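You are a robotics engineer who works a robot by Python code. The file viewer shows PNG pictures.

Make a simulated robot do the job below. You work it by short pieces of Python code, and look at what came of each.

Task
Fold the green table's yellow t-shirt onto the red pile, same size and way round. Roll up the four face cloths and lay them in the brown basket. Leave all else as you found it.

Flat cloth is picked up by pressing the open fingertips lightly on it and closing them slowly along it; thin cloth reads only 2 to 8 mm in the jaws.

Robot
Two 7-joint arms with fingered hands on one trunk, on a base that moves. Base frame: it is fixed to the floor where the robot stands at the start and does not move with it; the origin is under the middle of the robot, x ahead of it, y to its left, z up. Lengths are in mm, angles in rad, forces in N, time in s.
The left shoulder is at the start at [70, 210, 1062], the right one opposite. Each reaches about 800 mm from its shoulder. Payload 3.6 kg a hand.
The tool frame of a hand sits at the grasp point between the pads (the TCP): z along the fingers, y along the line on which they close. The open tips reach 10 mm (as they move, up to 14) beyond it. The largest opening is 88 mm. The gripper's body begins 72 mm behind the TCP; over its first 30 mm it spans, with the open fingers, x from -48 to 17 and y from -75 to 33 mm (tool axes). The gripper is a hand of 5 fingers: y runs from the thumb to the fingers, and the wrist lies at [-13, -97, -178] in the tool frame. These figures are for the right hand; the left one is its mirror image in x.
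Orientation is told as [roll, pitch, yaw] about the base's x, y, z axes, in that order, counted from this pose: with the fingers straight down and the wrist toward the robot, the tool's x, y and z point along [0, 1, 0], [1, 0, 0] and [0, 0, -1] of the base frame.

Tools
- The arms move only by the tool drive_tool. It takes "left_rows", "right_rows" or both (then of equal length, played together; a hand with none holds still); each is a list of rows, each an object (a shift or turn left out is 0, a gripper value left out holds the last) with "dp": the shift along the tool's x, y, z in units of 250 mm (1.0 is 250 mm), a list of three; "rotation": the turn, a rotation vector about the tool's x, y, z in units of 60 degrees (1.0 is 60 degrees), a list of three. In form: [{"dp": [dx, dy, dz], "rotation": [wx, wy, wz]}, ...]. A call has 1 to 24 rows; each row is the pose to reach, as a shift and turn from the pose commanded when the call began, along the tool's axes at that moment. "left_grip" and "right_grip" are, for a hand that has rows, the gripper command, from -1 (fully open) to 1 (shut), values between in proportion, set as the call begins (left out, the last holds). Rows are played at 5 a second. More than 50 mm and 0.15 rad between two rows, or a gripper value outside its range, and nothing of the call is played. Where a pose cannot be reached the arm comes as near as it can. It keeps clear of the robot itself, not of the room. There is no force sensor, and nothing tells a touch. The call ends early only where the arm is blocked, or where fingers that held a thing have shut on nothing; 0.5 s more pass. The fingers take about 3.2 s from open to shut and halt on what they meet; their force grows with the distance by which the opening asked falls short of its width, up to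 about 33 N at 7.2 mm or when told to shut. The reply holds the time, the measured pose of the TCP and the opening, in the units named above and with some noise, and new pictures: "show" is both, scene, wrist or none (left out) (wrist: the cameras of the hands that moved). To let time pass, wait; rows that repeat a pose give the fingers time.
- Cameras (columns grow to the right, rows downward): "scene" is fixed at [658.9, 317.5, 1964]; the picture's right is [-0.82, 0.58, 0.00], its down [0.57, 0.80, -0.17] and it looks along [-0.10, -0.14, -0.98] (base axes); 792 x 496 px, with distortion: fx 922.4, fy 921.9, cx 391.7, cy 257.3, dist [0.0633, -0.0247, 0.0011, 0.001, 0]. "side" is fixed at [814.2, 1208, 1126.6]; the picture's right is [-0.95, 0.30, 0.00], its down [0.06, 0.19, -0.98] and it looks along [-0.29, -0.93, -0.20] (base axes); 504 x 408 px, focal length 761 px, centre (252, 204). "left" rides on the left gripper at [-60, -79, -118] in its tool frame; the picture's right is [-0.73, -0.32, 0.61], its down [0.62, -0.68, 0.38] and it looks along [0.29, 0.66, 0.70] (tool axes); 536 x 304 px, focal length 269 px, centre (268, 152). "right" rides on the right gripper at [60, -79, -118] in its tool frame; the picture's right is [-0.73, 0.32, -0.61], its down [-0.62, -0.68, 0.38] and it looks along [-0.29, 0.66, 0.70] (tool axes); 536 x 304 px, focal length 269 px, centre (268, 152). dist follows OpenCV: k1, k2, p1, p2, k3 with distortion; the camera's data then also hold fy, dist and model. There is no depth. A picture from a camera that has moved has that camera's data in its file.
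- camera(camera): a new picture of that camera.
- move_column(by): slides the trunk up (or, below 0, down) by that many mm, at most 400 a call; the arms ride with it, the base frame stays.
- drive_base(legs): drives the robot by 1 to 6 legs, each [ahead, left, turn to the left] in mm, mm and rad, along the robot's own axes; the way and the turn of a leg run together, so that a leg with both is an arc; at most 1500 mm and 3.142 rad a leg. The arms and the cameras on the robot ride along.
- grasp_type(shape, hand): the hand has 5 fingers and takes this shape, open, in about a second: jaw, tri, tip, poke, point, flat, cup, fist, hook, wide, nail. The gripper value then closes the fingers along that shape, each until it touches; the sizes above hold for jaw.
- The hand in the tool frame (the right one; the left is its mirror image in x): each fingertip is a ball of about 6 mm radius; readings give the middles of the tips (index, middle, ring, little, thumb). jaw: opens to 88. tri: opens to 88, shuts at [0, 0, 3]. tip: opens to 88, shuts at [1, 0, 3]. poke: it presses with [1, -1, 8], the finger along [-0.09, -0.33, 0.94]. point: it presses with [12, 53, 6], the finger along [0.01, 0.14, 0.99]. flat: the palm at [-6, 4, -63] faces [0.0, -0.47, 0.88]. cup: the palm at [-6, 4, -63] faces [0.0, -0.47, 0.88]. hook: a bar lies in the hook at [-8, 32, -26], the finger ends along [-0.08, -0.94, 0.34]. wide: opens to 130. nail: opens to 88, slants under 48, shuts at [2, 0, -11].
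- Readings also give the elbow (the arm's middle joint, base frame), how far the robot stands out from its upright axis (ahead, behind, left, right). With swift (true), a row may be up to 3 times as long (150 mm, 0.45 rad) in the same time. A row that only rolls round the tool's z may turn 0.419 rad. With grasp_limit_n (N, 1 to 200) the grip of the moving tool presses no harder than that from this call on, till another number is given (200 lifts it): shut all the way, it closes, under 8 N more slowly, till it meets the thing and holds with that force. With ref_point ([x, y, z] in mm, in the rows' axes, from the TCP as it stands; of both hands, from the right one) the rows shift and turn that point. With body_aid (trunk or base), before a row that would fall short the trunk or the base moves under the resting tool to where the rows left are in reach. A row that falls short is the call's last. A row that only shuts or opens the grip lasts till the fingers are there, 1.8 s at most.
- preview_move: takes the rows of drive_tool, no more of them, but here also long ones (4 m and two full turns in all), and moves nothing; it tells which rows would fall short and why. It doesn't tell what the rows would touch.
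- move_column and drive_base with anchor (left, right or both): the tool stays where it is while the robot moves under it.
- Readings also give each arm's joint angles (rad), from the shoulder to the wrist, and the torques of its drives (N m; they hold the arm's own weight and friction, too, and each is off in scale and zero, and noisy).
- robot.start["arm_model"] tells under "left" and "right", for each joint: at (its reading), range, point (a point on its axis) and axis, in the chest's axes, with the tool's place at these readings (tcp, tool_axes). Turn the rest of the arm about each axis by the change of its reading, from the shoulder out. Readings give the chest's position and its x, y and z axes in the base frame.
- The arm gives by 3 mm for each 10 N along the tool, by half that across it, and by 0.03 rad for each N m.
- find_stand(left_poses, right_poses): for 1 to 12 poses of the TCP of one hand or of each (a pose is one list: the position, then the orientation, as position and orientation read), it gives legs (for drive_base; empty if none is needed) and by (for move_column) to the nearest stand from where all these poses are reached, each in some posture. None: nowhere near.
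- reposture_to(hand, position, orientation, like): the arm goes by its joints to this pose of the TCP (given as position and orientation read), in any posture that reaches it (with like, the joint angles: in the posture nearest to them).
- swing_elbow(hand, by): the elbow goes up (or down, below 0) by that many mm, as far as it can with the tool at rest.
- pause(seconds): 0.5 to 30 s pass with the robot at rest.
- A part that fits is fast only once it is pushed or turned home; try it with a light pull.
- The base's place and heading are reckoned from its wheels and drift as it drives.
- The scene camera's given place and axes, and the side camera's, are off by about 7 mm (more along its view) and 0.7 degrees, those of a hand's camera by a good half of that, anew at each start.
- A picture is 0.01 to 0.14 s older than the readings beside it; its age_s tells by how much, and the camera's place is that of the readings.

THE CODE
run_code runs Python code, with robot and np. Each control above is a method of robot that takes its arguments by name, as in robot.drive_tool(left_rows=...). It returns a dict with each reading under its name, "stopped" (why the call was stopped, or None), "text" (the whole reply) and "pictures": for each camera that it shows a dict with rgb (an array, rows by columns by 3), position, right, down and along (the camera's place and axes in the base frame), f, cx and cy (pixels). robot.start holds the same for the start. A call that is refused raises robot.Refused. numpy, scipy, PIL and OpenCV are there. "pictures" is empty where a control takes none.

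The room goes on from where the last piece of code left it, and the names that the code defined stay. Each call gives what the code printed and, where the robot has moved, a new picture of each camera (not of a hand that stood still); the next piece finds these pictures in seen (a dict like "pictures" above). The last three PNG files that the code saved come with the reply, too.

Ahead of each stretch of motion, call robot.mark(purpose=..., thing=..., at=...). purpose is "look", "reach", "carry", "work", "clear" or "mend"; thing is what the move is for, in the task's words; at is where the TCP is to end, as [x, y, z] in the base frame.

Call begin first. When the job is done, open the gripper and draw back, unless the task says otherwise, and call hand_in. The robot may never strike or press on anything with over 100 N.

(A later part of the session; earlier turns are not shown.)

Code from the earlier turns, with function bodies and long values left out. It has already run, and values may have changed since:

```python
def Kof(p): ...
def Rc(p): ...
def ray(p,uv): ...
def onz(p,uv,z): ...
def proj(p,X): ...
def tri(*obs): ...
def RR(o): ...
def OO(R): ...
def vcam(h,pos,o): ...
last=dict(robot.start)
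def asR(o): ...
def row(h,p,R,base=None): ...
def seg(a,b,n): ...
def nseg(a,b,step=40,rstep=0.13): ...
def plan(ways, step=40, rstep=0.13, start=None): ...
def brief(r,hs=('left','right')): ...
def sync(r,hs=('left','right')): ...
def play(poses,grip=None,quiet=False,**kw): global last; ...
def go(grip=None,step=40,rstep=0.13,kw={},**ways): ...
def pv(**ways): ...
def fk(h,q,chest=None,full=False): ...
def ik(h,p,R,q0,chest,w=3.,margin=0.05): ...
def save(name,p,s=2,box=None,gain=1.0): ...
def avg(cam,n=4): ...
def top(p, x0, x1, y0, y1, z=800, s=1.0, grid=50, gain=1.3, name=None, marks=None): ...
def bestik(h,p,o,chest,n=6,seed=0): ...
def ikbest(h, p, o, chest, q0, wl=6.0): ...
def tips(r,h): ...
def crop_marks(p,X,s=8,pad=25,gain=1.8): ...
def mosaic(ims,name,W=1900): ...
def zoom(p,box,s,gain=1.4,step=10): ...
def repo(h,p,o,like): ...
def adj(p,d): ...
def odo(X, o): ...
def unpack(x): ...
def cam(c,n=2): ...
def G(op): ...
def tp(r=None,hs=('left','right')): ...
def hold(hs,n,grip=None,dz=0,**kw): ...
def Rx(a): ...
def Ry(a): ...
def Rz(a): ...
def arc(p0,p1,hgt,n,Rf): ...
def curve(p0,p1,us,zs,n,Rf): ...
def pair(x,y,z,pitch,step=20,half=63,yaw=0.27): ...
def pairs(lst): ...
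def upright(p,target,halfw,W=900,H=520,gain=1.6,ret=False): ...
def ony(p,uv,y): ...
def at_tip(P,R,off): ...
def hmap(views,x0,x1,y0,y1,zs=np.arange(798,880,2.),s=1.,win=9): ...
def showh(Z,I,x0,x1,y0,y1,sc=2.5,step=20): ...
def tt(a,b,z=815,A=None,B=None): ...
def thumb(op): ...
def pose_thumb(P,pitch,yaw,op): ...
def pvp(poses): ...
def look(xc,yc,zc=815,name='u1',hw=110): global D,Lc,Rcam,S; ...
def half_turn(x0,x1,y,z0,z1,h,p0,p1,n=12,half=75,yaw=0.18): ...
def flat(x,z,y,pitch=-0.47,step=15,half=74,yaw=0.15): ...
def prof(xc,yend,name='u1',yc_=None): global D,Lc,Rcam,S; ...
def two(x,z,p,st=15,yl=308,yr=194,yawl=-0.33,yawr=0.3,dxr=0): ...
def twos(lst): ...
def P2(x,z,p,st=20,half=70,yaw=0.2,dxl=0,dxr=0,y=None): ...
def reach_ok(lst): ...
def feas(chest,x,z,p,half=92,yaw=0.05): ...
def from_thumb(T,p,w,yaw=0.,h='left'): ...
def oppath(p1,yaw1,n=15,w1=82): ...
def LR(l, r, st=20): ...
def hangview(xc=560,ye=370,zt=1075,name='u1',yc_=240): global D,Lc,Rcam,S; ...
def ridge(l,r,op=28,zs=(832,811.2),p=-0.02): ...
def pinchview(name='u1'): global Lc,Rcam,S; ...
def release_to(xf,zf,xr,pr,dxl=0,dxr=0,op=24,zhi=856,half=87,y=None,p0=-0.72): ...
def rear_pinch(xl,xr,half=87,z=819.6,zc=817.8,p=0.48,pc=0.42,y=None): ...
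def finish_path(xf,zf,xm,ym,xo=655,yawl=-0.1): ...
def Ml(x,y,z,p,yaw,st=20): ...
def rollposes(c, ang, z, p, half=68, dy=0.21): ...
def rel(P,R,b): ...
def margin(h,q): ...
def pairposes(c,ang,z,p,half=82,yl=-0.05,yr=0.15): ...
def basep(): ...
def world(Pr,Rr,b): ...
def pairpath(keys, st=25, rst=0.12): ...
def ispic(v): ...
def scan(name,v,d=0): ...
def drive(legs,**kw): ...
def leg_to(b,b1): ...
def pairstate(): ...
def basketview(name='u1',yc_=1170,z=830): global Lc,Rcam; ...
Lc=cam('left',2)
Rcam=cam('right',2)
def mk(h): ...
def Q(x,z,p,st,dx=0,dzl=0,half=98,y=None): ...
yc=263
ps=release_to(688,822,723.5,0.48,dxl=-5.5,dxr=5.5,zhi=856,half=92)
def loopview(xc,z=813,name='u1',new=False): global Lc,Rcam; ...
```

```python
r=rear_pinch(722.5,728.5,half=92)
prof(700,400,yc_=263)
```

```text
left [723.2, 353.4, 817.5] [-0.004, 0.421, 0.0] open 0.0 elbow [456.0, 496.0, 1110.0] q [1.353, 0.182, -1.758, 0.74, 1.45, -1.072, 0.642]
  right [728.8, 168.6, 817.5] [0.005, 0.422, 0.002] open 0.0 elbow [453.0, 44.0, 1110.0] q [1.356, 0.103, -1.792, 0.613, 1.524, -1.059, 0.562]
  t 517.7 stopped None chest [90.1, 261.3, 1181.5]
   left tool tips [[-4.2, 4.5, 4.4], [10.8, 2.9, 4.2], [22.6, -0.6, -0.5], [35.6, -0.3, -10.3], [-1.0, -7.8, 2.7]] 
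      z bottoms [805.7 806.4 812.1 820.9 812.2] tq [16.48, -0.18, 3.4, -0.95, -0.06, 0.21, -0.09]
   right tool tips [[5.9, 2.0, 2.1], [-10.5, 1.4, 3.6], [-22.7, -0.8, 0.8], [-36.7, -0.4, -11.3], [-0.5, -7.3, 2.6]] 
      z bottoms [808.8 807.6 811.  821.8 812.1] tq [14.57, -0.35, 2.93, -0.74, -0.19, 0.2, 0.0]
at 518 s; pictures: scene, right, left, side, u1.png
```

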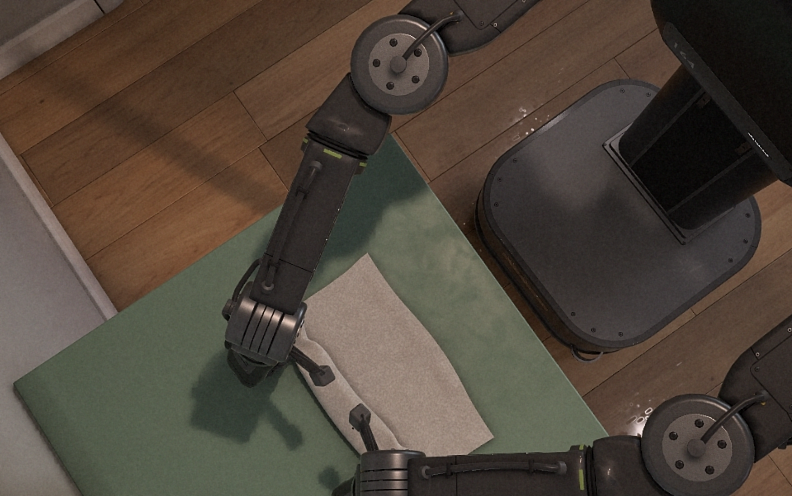

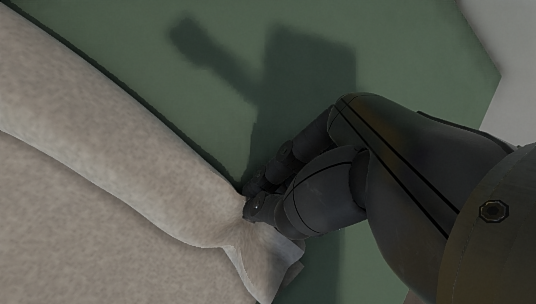

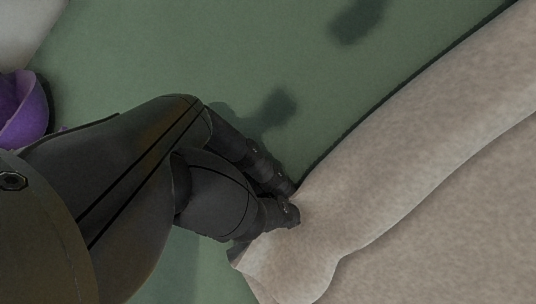

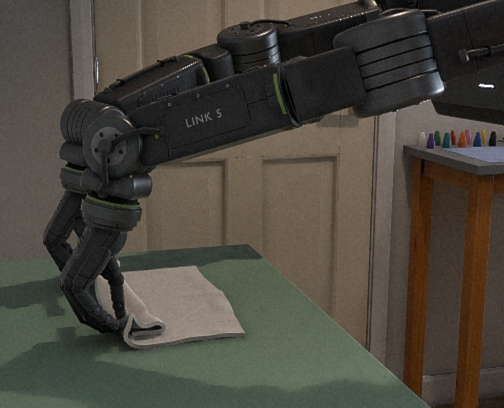

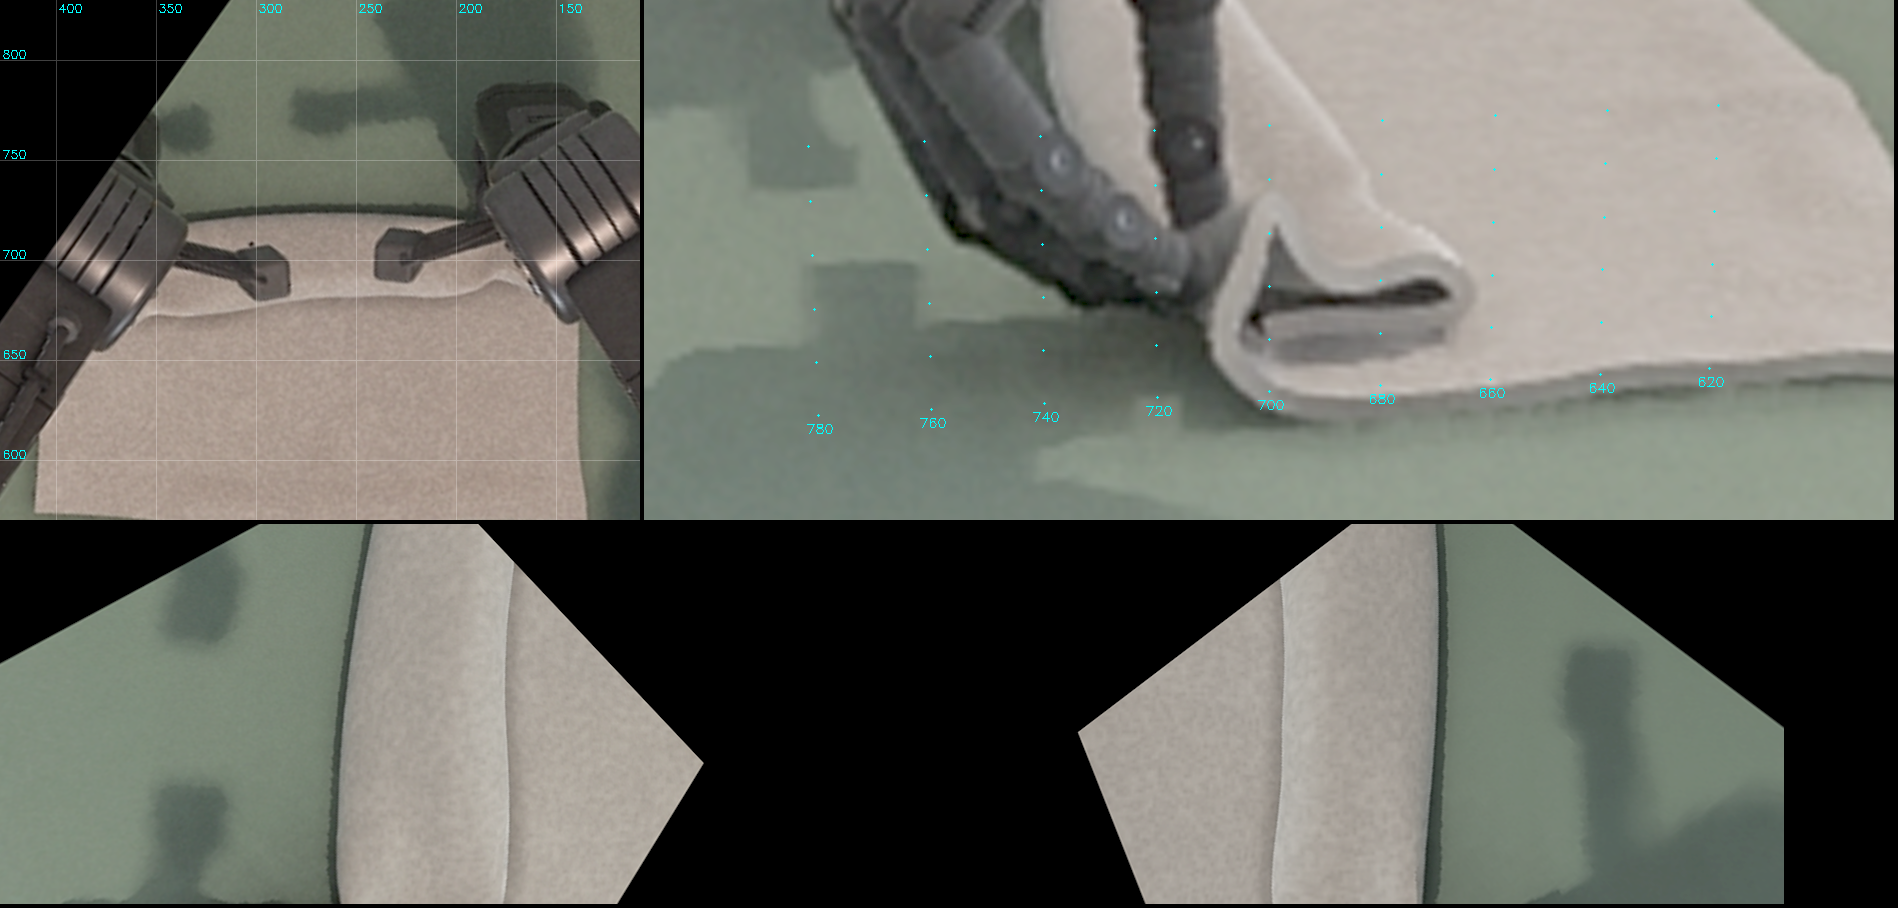

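```python
def tumble(keys,dxs,dzl=None,half=93.5,y=None):
    dzl=dzl or [0]*len(keys)
    return plan(twos([Q(x,z,p,st,dx,dz,half,y) for (x,z,p,st),dx,dz in zip(keys,dxs,dzl)]),rstep=0.14)
ps=tumble([(725,825,.13,12),(719,841,-.28,12),(702,852,-.7,12),(682,854,-.82,11),(667,843,-.85,10),(655,833,-.85,9),(647,826,-.83,7)],[3,3,3,3,2.5,2,2],[0,1,3,3,2,1,0])
if pvp(ps): r=play(ps);tp()
prof(665,400,yc_=263)
```

```text
left [645.0, 354.5, 826.4] [0.0, -0.831, 0.0] open 0.0 elbow [375.0, 615.0, 1014.0] q [0.944, 0.585, -1.81, 1.735, -0.668, -1.36, 1.993]
  right [648.6, 167.2, 825.2] [0.0, -0.831, 0.0] open 0.0 elbow [381.0, -88.0, 1023.0] q [1.002, 0.548, -1.881, 1.707, -0.635, -1.367, 2.037]
  t 522.2 stopped None chest [88.9, 261.3, 1179.0]
   left tool tips [[-6.6, 6.7, 3.8], [9.6, 5.7, 4.7], [22.6, -0.6, -0.5], [35.6, -0.3, -10.3], [-0.7, -5.2, 3.1]] 
      z bottoms [822.8 821.4 820.3 827.1 814.5] tq [11.24, 1.69, 3.97, 1.55, -0.57, -0.35, -0.03]
   right tool tips [[5.9, 2.0, 2.1], [-9.9, 1.5, 4.7], [-22.7, -0.8, 0.8], [-36.7, -0.4, -11.3], [0.3, -5.8, 1.8]] 
      z bottoms [819.3 817.1 818.1 826.5 813.7] tq [9.75, 0.6, 4.39, 1.61, -0.51, -0.31, 0.01]
at 522 s; pictures: scene, right, left, side, u1.png
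```

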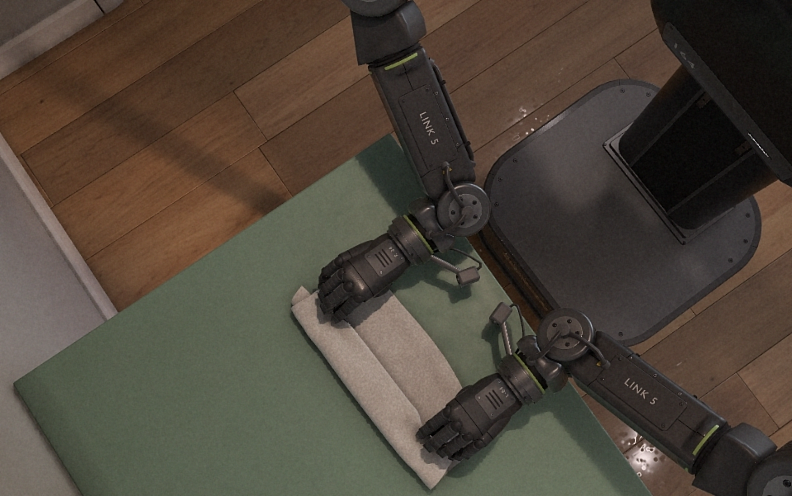

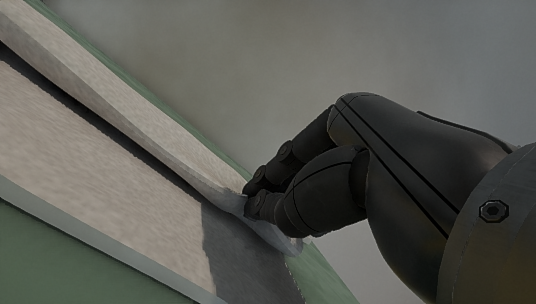

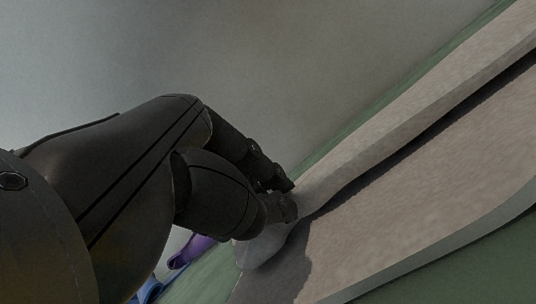

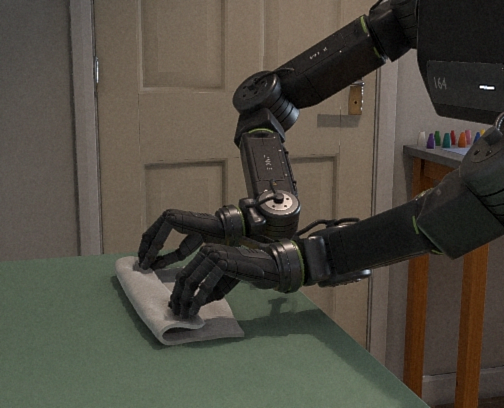

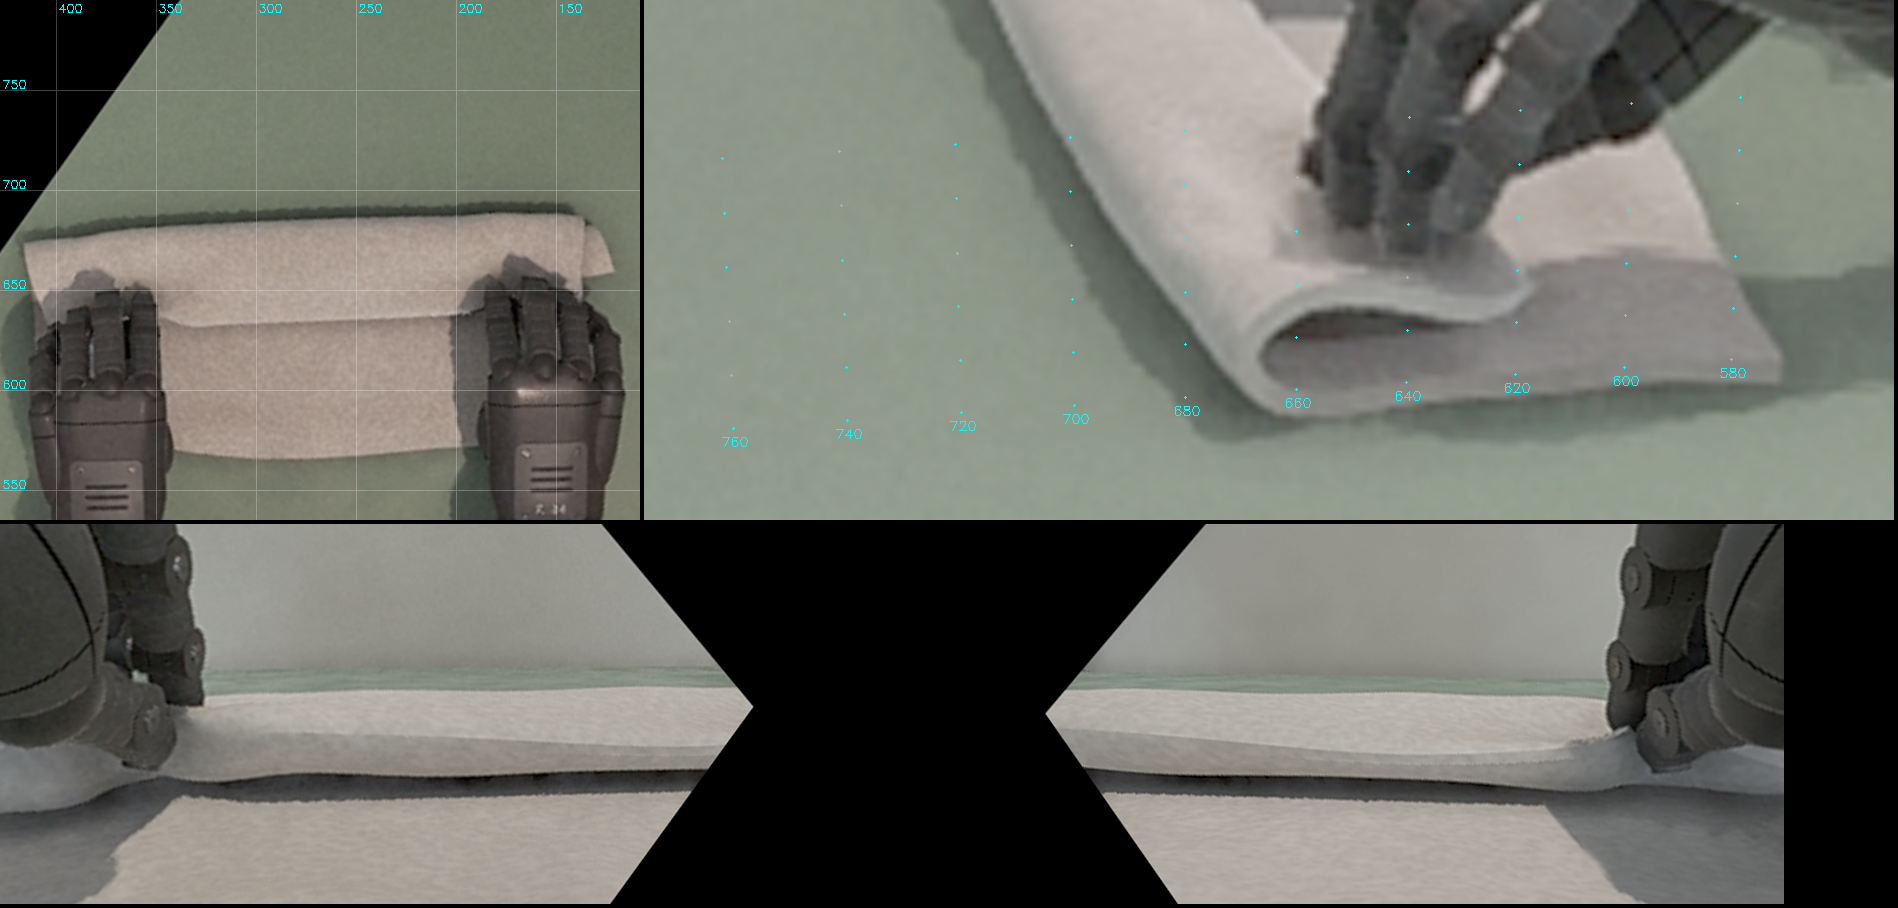

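```python
ps=release_to(647,826,682,0.48,dxl=-3,dxr=3,zhi=862,half=92,p0=-0.83)
if pvp(ps): r=play(ps,{'left':G(26),'right':G(26)})
prof(665,400,yc_=263);loopview(670,815,'u2')
```

```text
left [682.9, 352.7, 857.4] [0.002, 0.482, -0.002] open 25.7 elbow [450.0, 544.0, 1113.0] q [1.347, 0.342, -1.569, 1.091, 1.295, -1.292, 0.794]
  right [688.2, 168.5, 856.0] [0.003, 0.482, 0.002] open 24.6 elbow [449.0, -14.0, 1118.0] q [1.368, 0.295, -1.611, 1.019, 1.342, -1.26, 0.757]
  t 526.1 stopped None chest [90.0, 261.2, 1179.3]
at 526 s; pictures: scene, right, left, side, u1.png, u2.png
```

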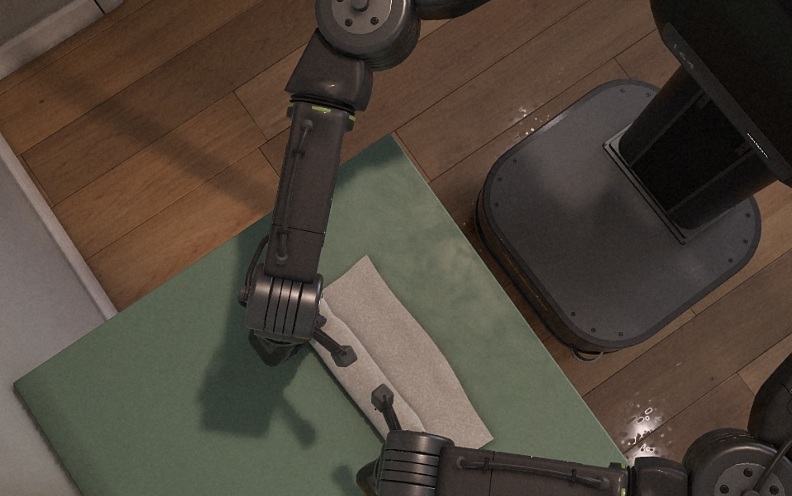

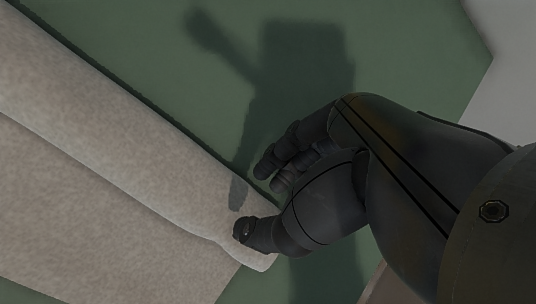

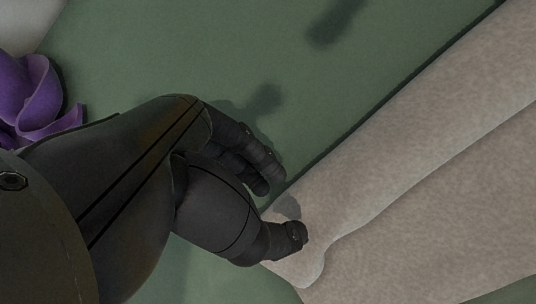

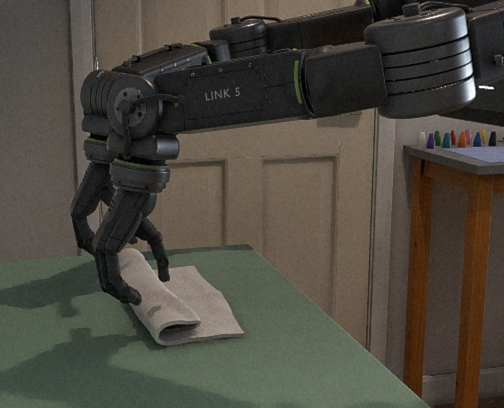

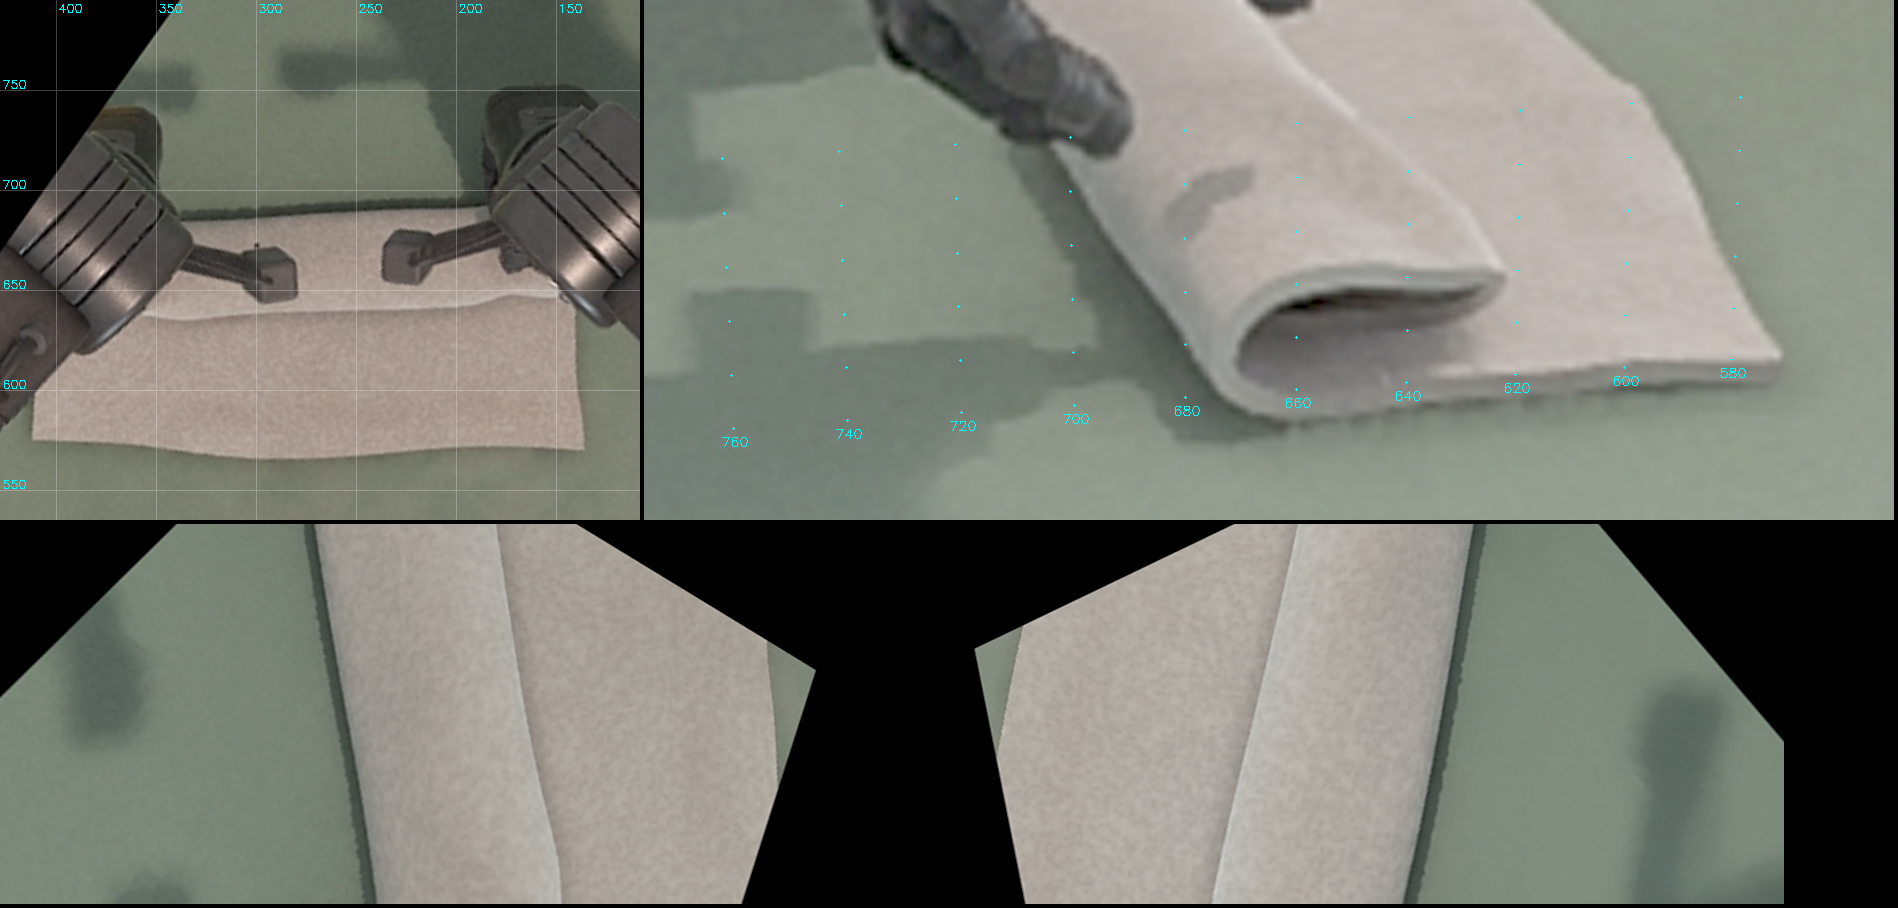

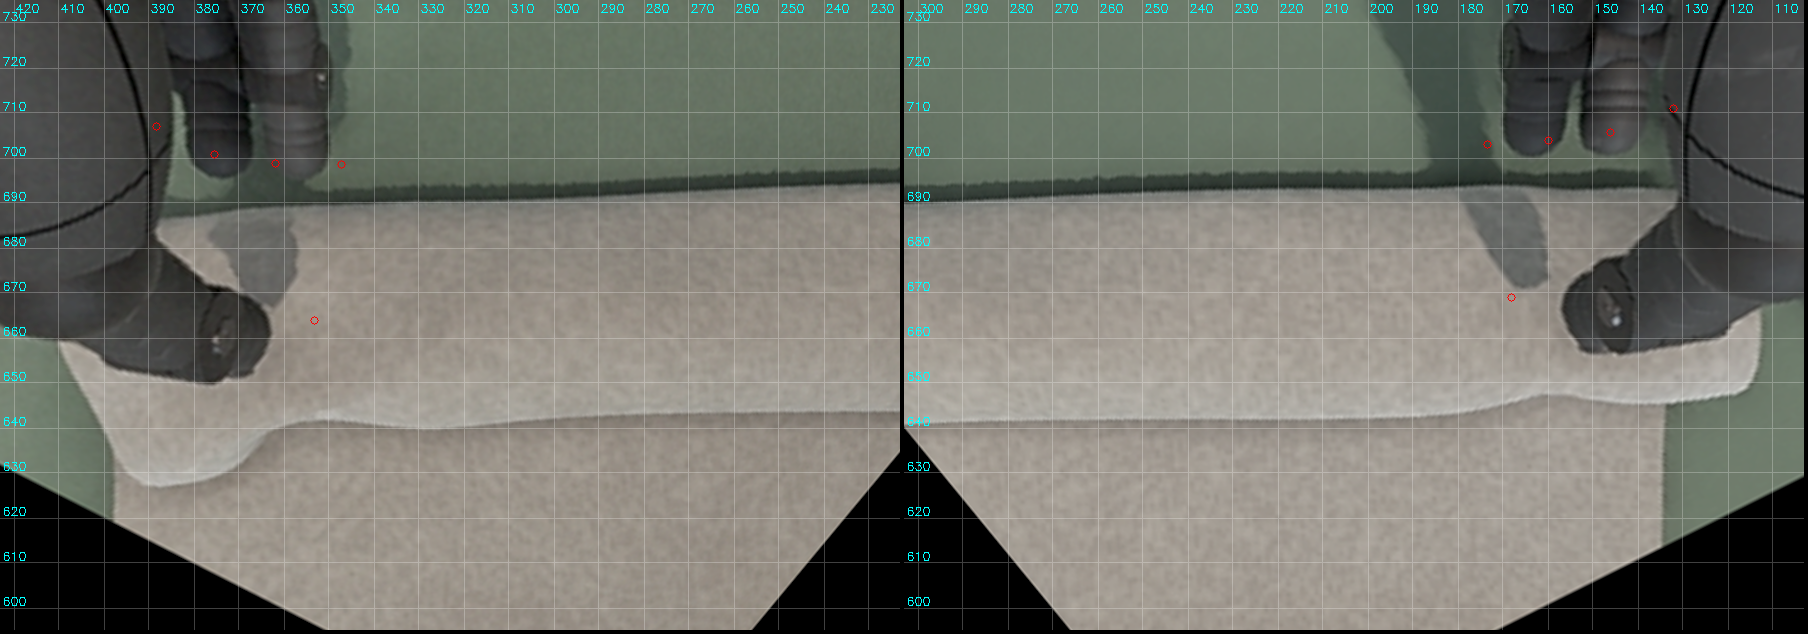

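```python
r=rear_pinch(680,684.5,half=92)
th=[last[h+'_fingertips'][4] for h in ('left','right')]
if all(t[1]<-2.5 and t[2]>1 for t in th):
    ps=tumble([(683,828,.15,12),(676,843,-.27,12),(659,854,-.7,12),(639,855,-.83,11),(628,844,-.85,10),(618,835,-.85,9),(610,828,-.82,7)],[2,2,2,2,1.5,1,1],[0,1,2,2,1,0,0])
    if pvp(ps): r=play(ps);tp()
prof(630,400,yc_=263)
```

```text
left [681.4, 352.7, 819.1] [0.004, 0.424, 0.0] open 0.0 elbow [447.0, 545.0, 1104.0] q [1.323, 0.346, -1.674, 1.107, 1.264, -1.15, 0.859]
  right [685.6, 169.1, 817.6] [0.005, 0.426, 0.003] open 0.0 elbow [443.0, -16.0, 1099.0] q [1.302, 0.304, -1.635, 1.044, 1.255, -1.157, 0.81]
  t 529.1 stopped None chest [89.9, 261.1, 1180.1]
   left tool tips [[-6.4, 3.2, 4.0], [9.3, 1.8, 4.8], [23.3, -1.0, 0.8], [35.9, 0.6, -10.3], [-0.5, -11.1, 3.9]] 
      z bottoms [808.1 808.  812.9 822.4 814.1] tq [14.41, 1.1, 3.83, -0.35, -0.21, -0.03, -0.09]
   right tool tips [[5.8, 3.8, 4.0], [-9.3, 1.7, 3.1], [-22.6, -0.1, -0.2], [-35.9, 0.1, -10.6], [0.8, -9.3, 3.3]] 
      z bottoms [806.4 808.  811.7 821.  812.4] tq [13.86, 0.69, 4.13, 0.83, -0.11, 0.01, 0.01]
  left [609.6, 354.0, 828.6] [0.002, -0.824, -0.002] open 0.0 elbow [341.0, 629.0, 989.0] q [0.77, 0.639, -1.653, 1.847, -0.77, -1.36, 1.869]
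  right [610.9, 167.9, 827.9] [0.0, -0.82, 0.003] open 0.0 elbow [336.0, -106.0, 987.0] q [0.77, 0.621, -1.646, 1.833, -0.766, -1.335, 1.864]
  t 533.2 stopped None chest [88.0, 261.3, 1179.6]
   left tool tips [[-5.6, 3.3, 3.8], [10.1, 1.3, 3.8], [23.3, -1.0, 0.8], [35.9, 0.6, -10.3], [-0.6, -9.0, 3.3]] 
      z bottoms [822.4 821.  821.4 830.1 813.8] tq [9.04, 3.65, 3.87, 1.74, -0.54, -0.45, -0.14]
   right tool tips [[5.5, 4.6, 3.8], [-9.6, 5.1, 4.6], [-23.3, -1.2, 0.1], [-35.0, 0.6, -10.0], [-1.1, 0.3, 1.1]] 
      z bottoms [822.7 822.5 821.  829.2 821.4] tq [7.69, 3.27, 3.62, 2.21, -0.18, -0.36, -0.12]
at 533 s; pictures: scene, right, left, side, u1.png
```

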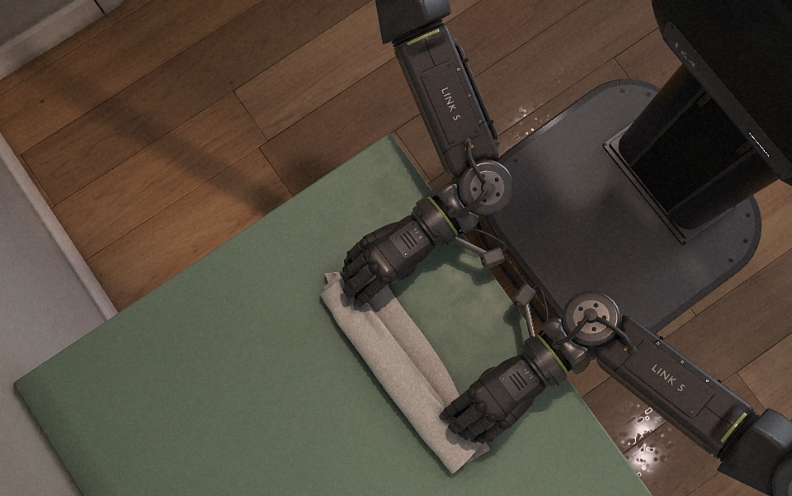

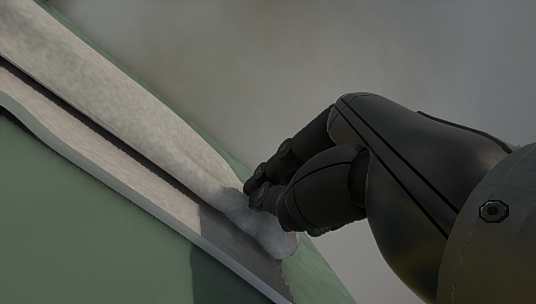

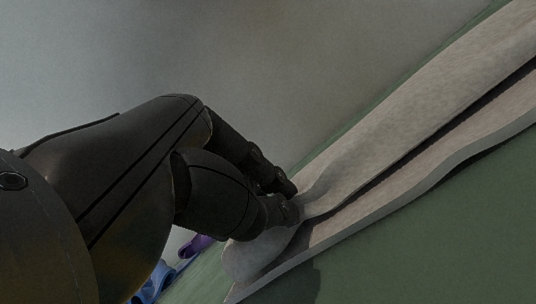

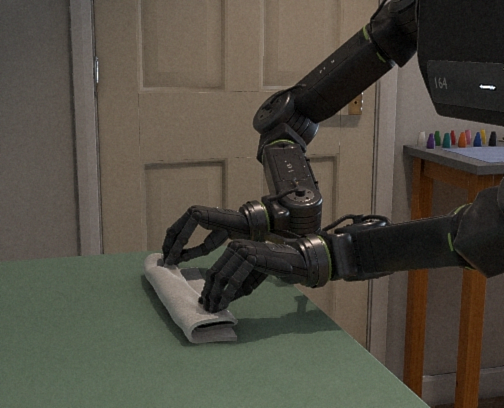

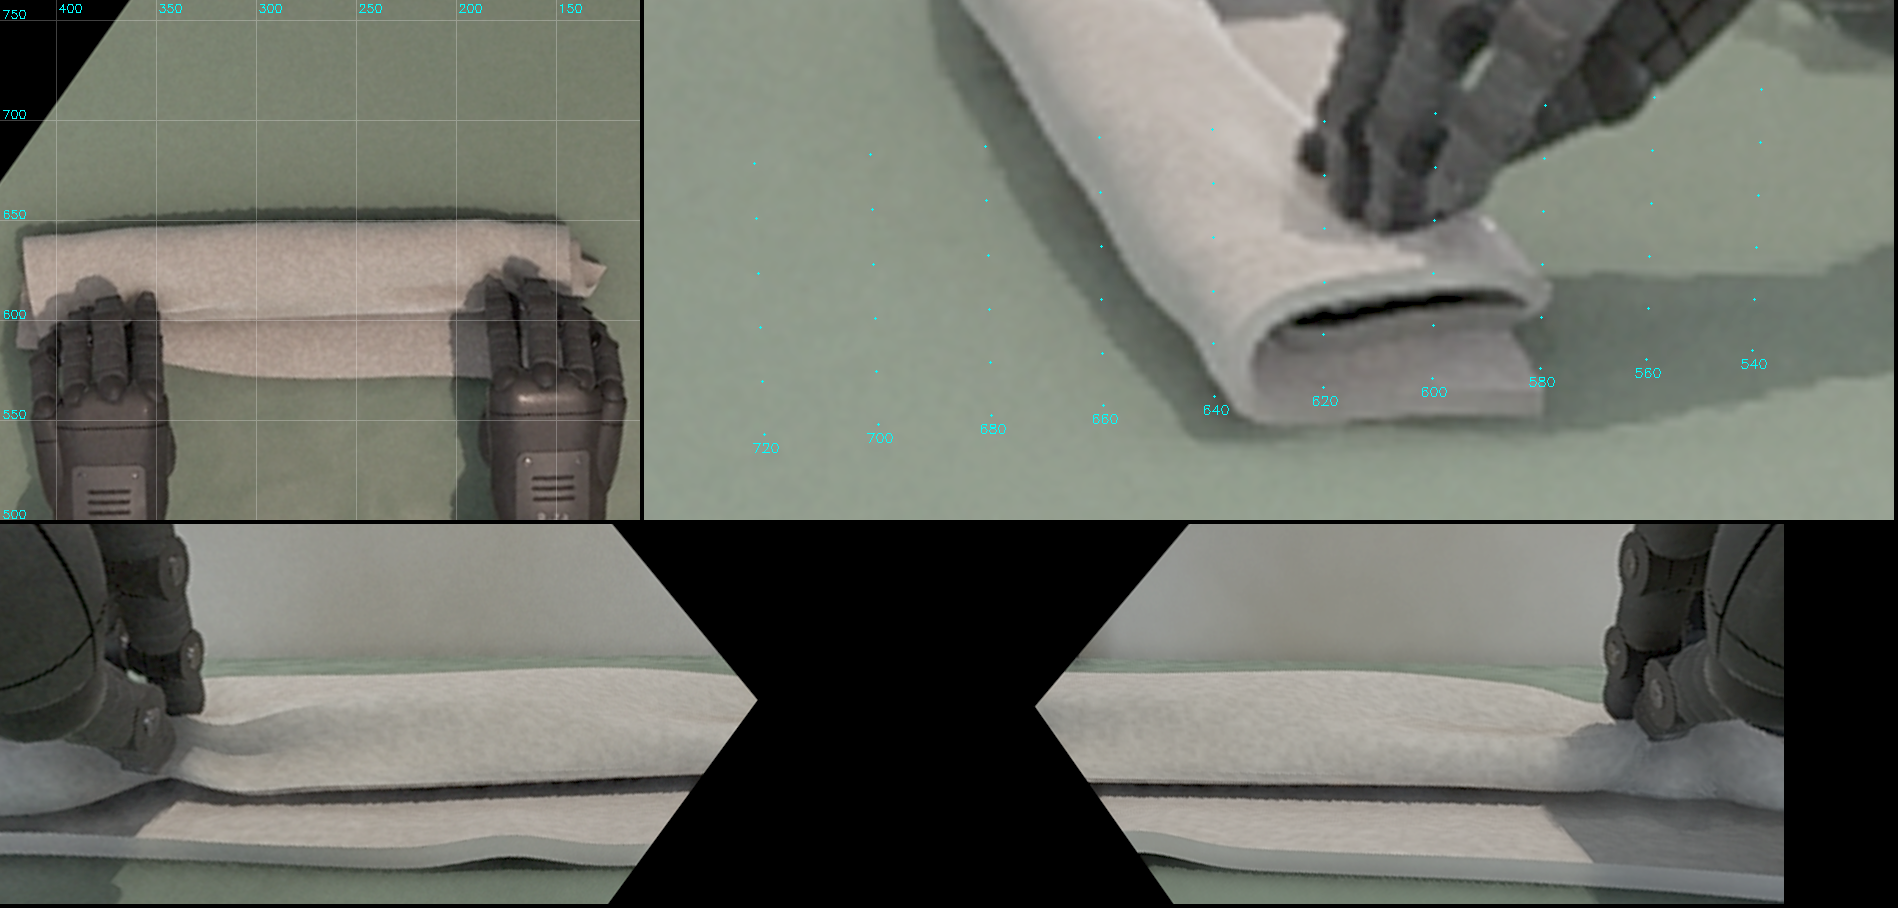

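```python
ps=release_to(610,828,646,0.48,dxl=-2,dxr=2,zhi=867,half=92,p0=-0.82)
if pvp(ps): r=play(ps,{'left':G(28),'right':G(28)})
prof(630,400,yc_=263);loopview(635,817,'u2')
```

```text
left [648.2, 352.9, 862.1] [0.002, 0.482, -0.002] open 28.5 elbow [438.0, 574.0, 1103.0] q [1.299, 0.443, -1.499, 1.328, 1.21, -1.365, 0.916]
  right [651.1, 168.8, 861.0] [0.005, 0.483, 0.002] open 29.2 elbow [436.0, -47.0, 1103.0] q [1.302, 0.408, -1.501, 1.285, 1.218, -1.356, 0.892]
  t 537.0 stopped None chest [90.4, 261.1, 1179.0]
at 537 s; pictures: scene, right, left, side, u1.png, u2.png
```

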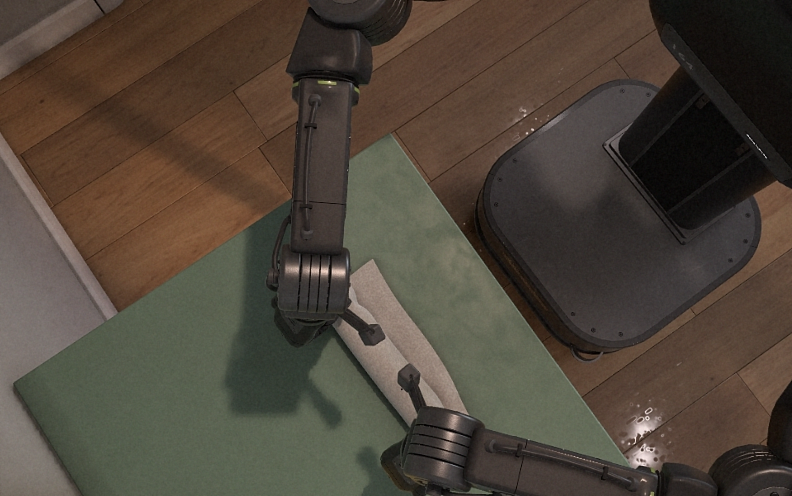

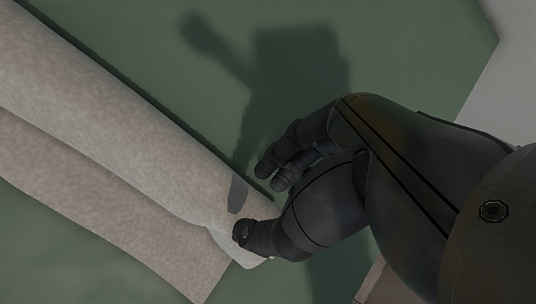

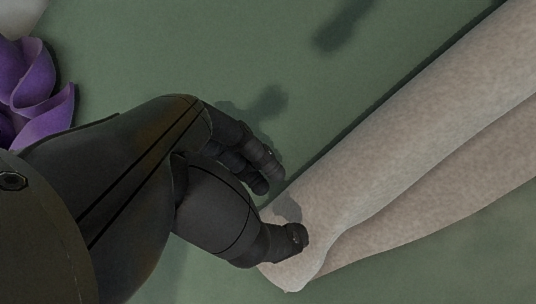

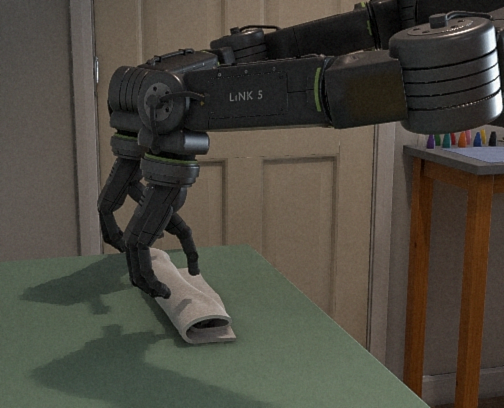

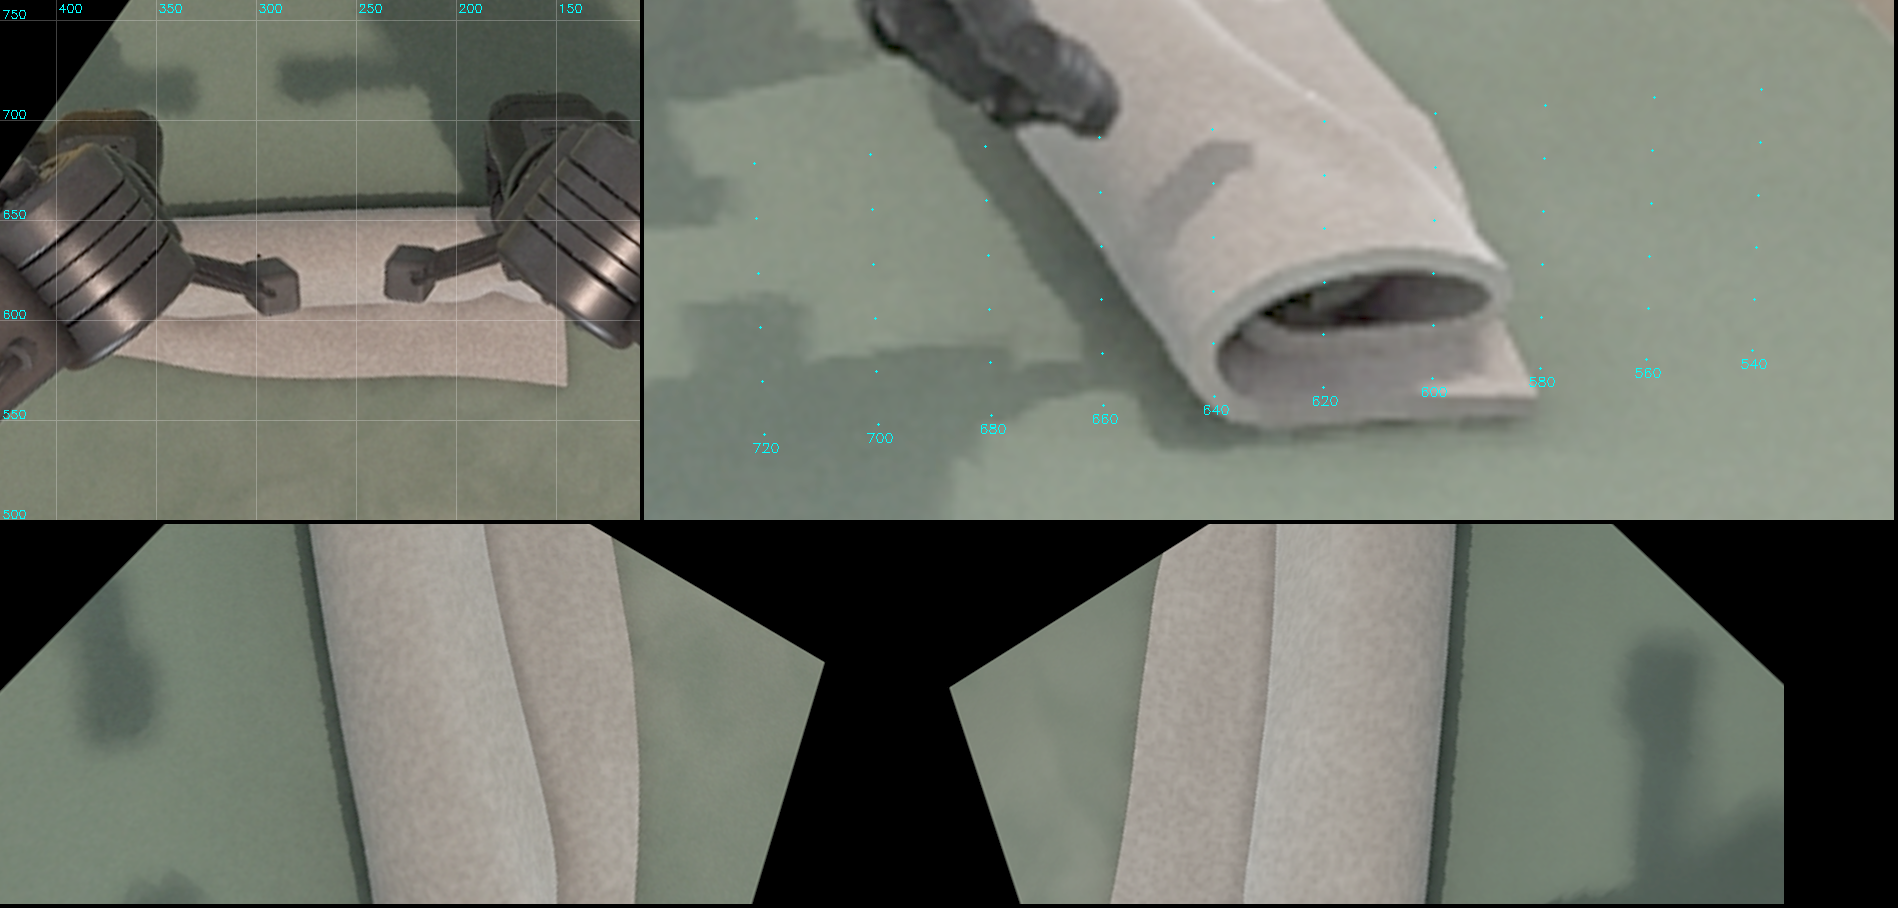

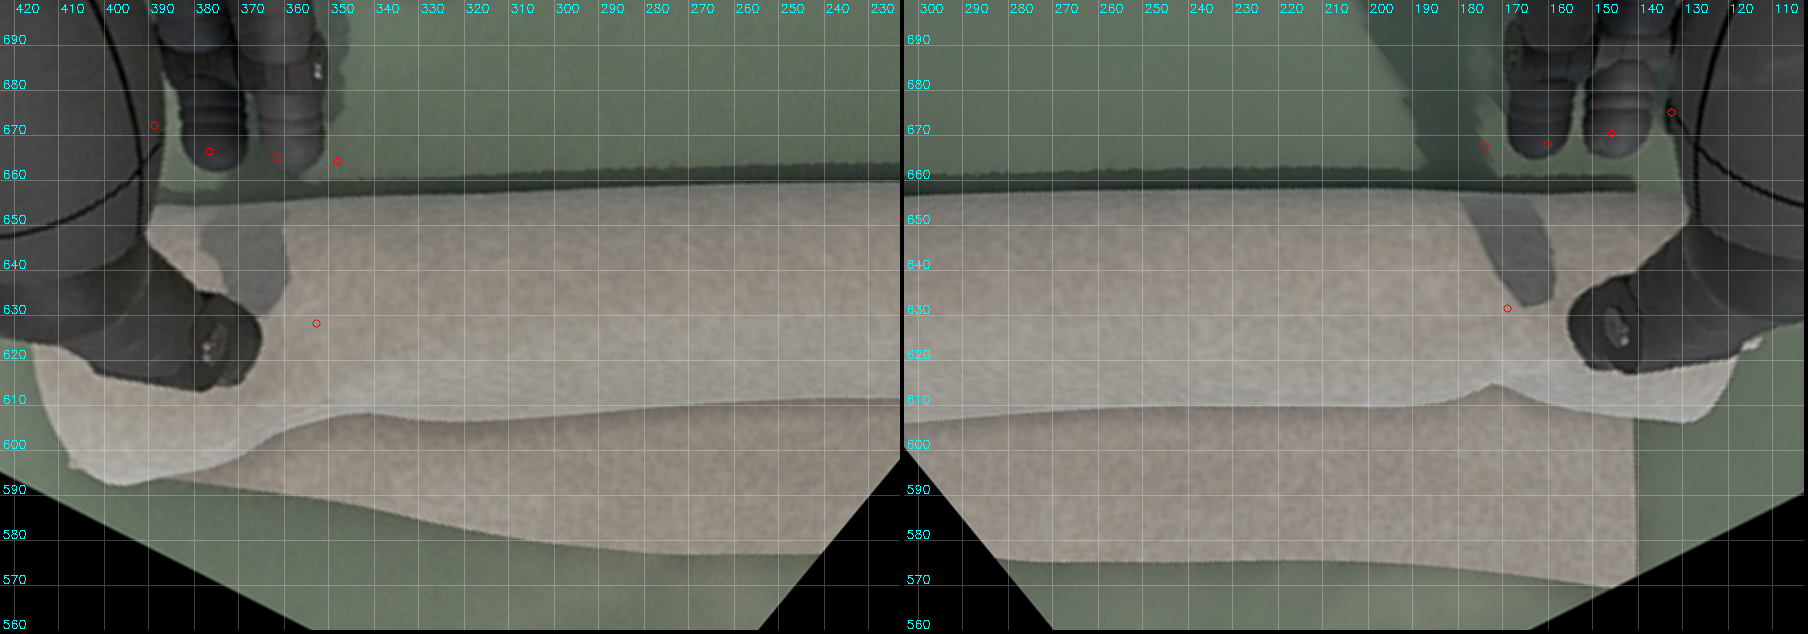

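```python
r=rear_pinch(646.5,648,half=91,z=820.3,zc=819,y=265)
th=[last[h+'_fingertips'][4] for h in ('left','right')]
if all(t[1]<-2.5 and t[2]>1 for t in th):
    ps=tumble([(648,830,.17,12),(641,845,-.25,12),(626,855,-.68,12),(607,855,-.85,11),(599,844,-.85,10),(589,835,-.85,9),(580,829,-.83,7)],[1,1,1,0,-1,-1.5,-2],half=92.5,y=265)
    if pvp(ps): r=play(ps);tp()
prof(600,405,yc_=263)
```

```text
left [648.4, 354.0, 820.0] [0.002, 0.421, 0.0] open 0.0 elbow [438.0, 573.0, 1103.0] q [1.312, 0.442, -1.669, 1.325, 1.192, -1.183, 0.988]
  right [648.9, 171.2, 819.2] [0.005, 0.422, 0.002] open 0.0 elbow [436.0, -46.0, 1102.0] q [1.314, 0.405, -1.674, 1.292, 1.203, -1.176, 0.976]
  t 540.4 stopped None chest [89.7, 261.0, 1179.7]
   left tool tips [[-5.1, 1.6, 2.8], [9.5, 0.8, 3.9], [23.0, 1.8, 1.4], [36.3, 0.8, -10.7], [0.4, -19.7, 3.9]] 
      z bottoms [810.8 810.1 812.  823.5 818.5] tq [13.54, 0.68, 3.7, -0.1, -0.18, -0.18, -0.11]
   right tool tips [[5.5, 4.8, 4.6], [-8.5, 2.4, 4.3], [-23.3, 0.5, 0.3], [-36.4, 0.1, -11.8], [0.0, -18.5, 3.6]] 
      z bottoms [807.1 808.3 812.6 823.8 817.5] tq [12.5, 0.99, 4.7, 1.07, -0.03, -0.07, -0.01]
  left [583.0, 355.3, 829.4] [0.0, -0.832, -0.002] open 0.0 elbow [309.0, 636.0, 968.0] q [0.609, 0.667, -1.524, 1.92, -0.871, -1.342, 1.789]
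  right [578.1, 170.6, 828.6] [0.0, -0.832, 0.0] open 0.0 elbow [306.0, -111.0, 966.0] q [0.62, 0.641, -1.548, 1.913, -0.873, -1.351, 1.785]
  t 544.6 stopped None chest [88.0, 261.2, 1179.5]
   left tool tips [[-6.1, 4.9, 3.9], [10.3, 4.0, 5.5], [23.3, -0.9, 2.1], [36.4, 0.0, -10.3], [-1.2, -10.6, 3.3]] 
      z bottoms [824.4 822.7 821.3 830.3 813.3] tq [7.8, 2.41, 3.43, 2.87, -0.66, -0.12, -0.07]
   right tool tips [[6.2, 8.0, 5.7], [-9.4, 6.1, 7.1], [-24.0, 0.9, 0.8], [-36.4, 0.1, -11.8], [-0.2, -8.6, 1.2]] 
      z bottoms [824.7 822.3 822.7 830.6 815.4] tq [6.77, 1.63, 2.97, 2.65, -0.52, -0.17, 0.05]
at 545 s; pictures: scene, right, left, side, u1.png
```

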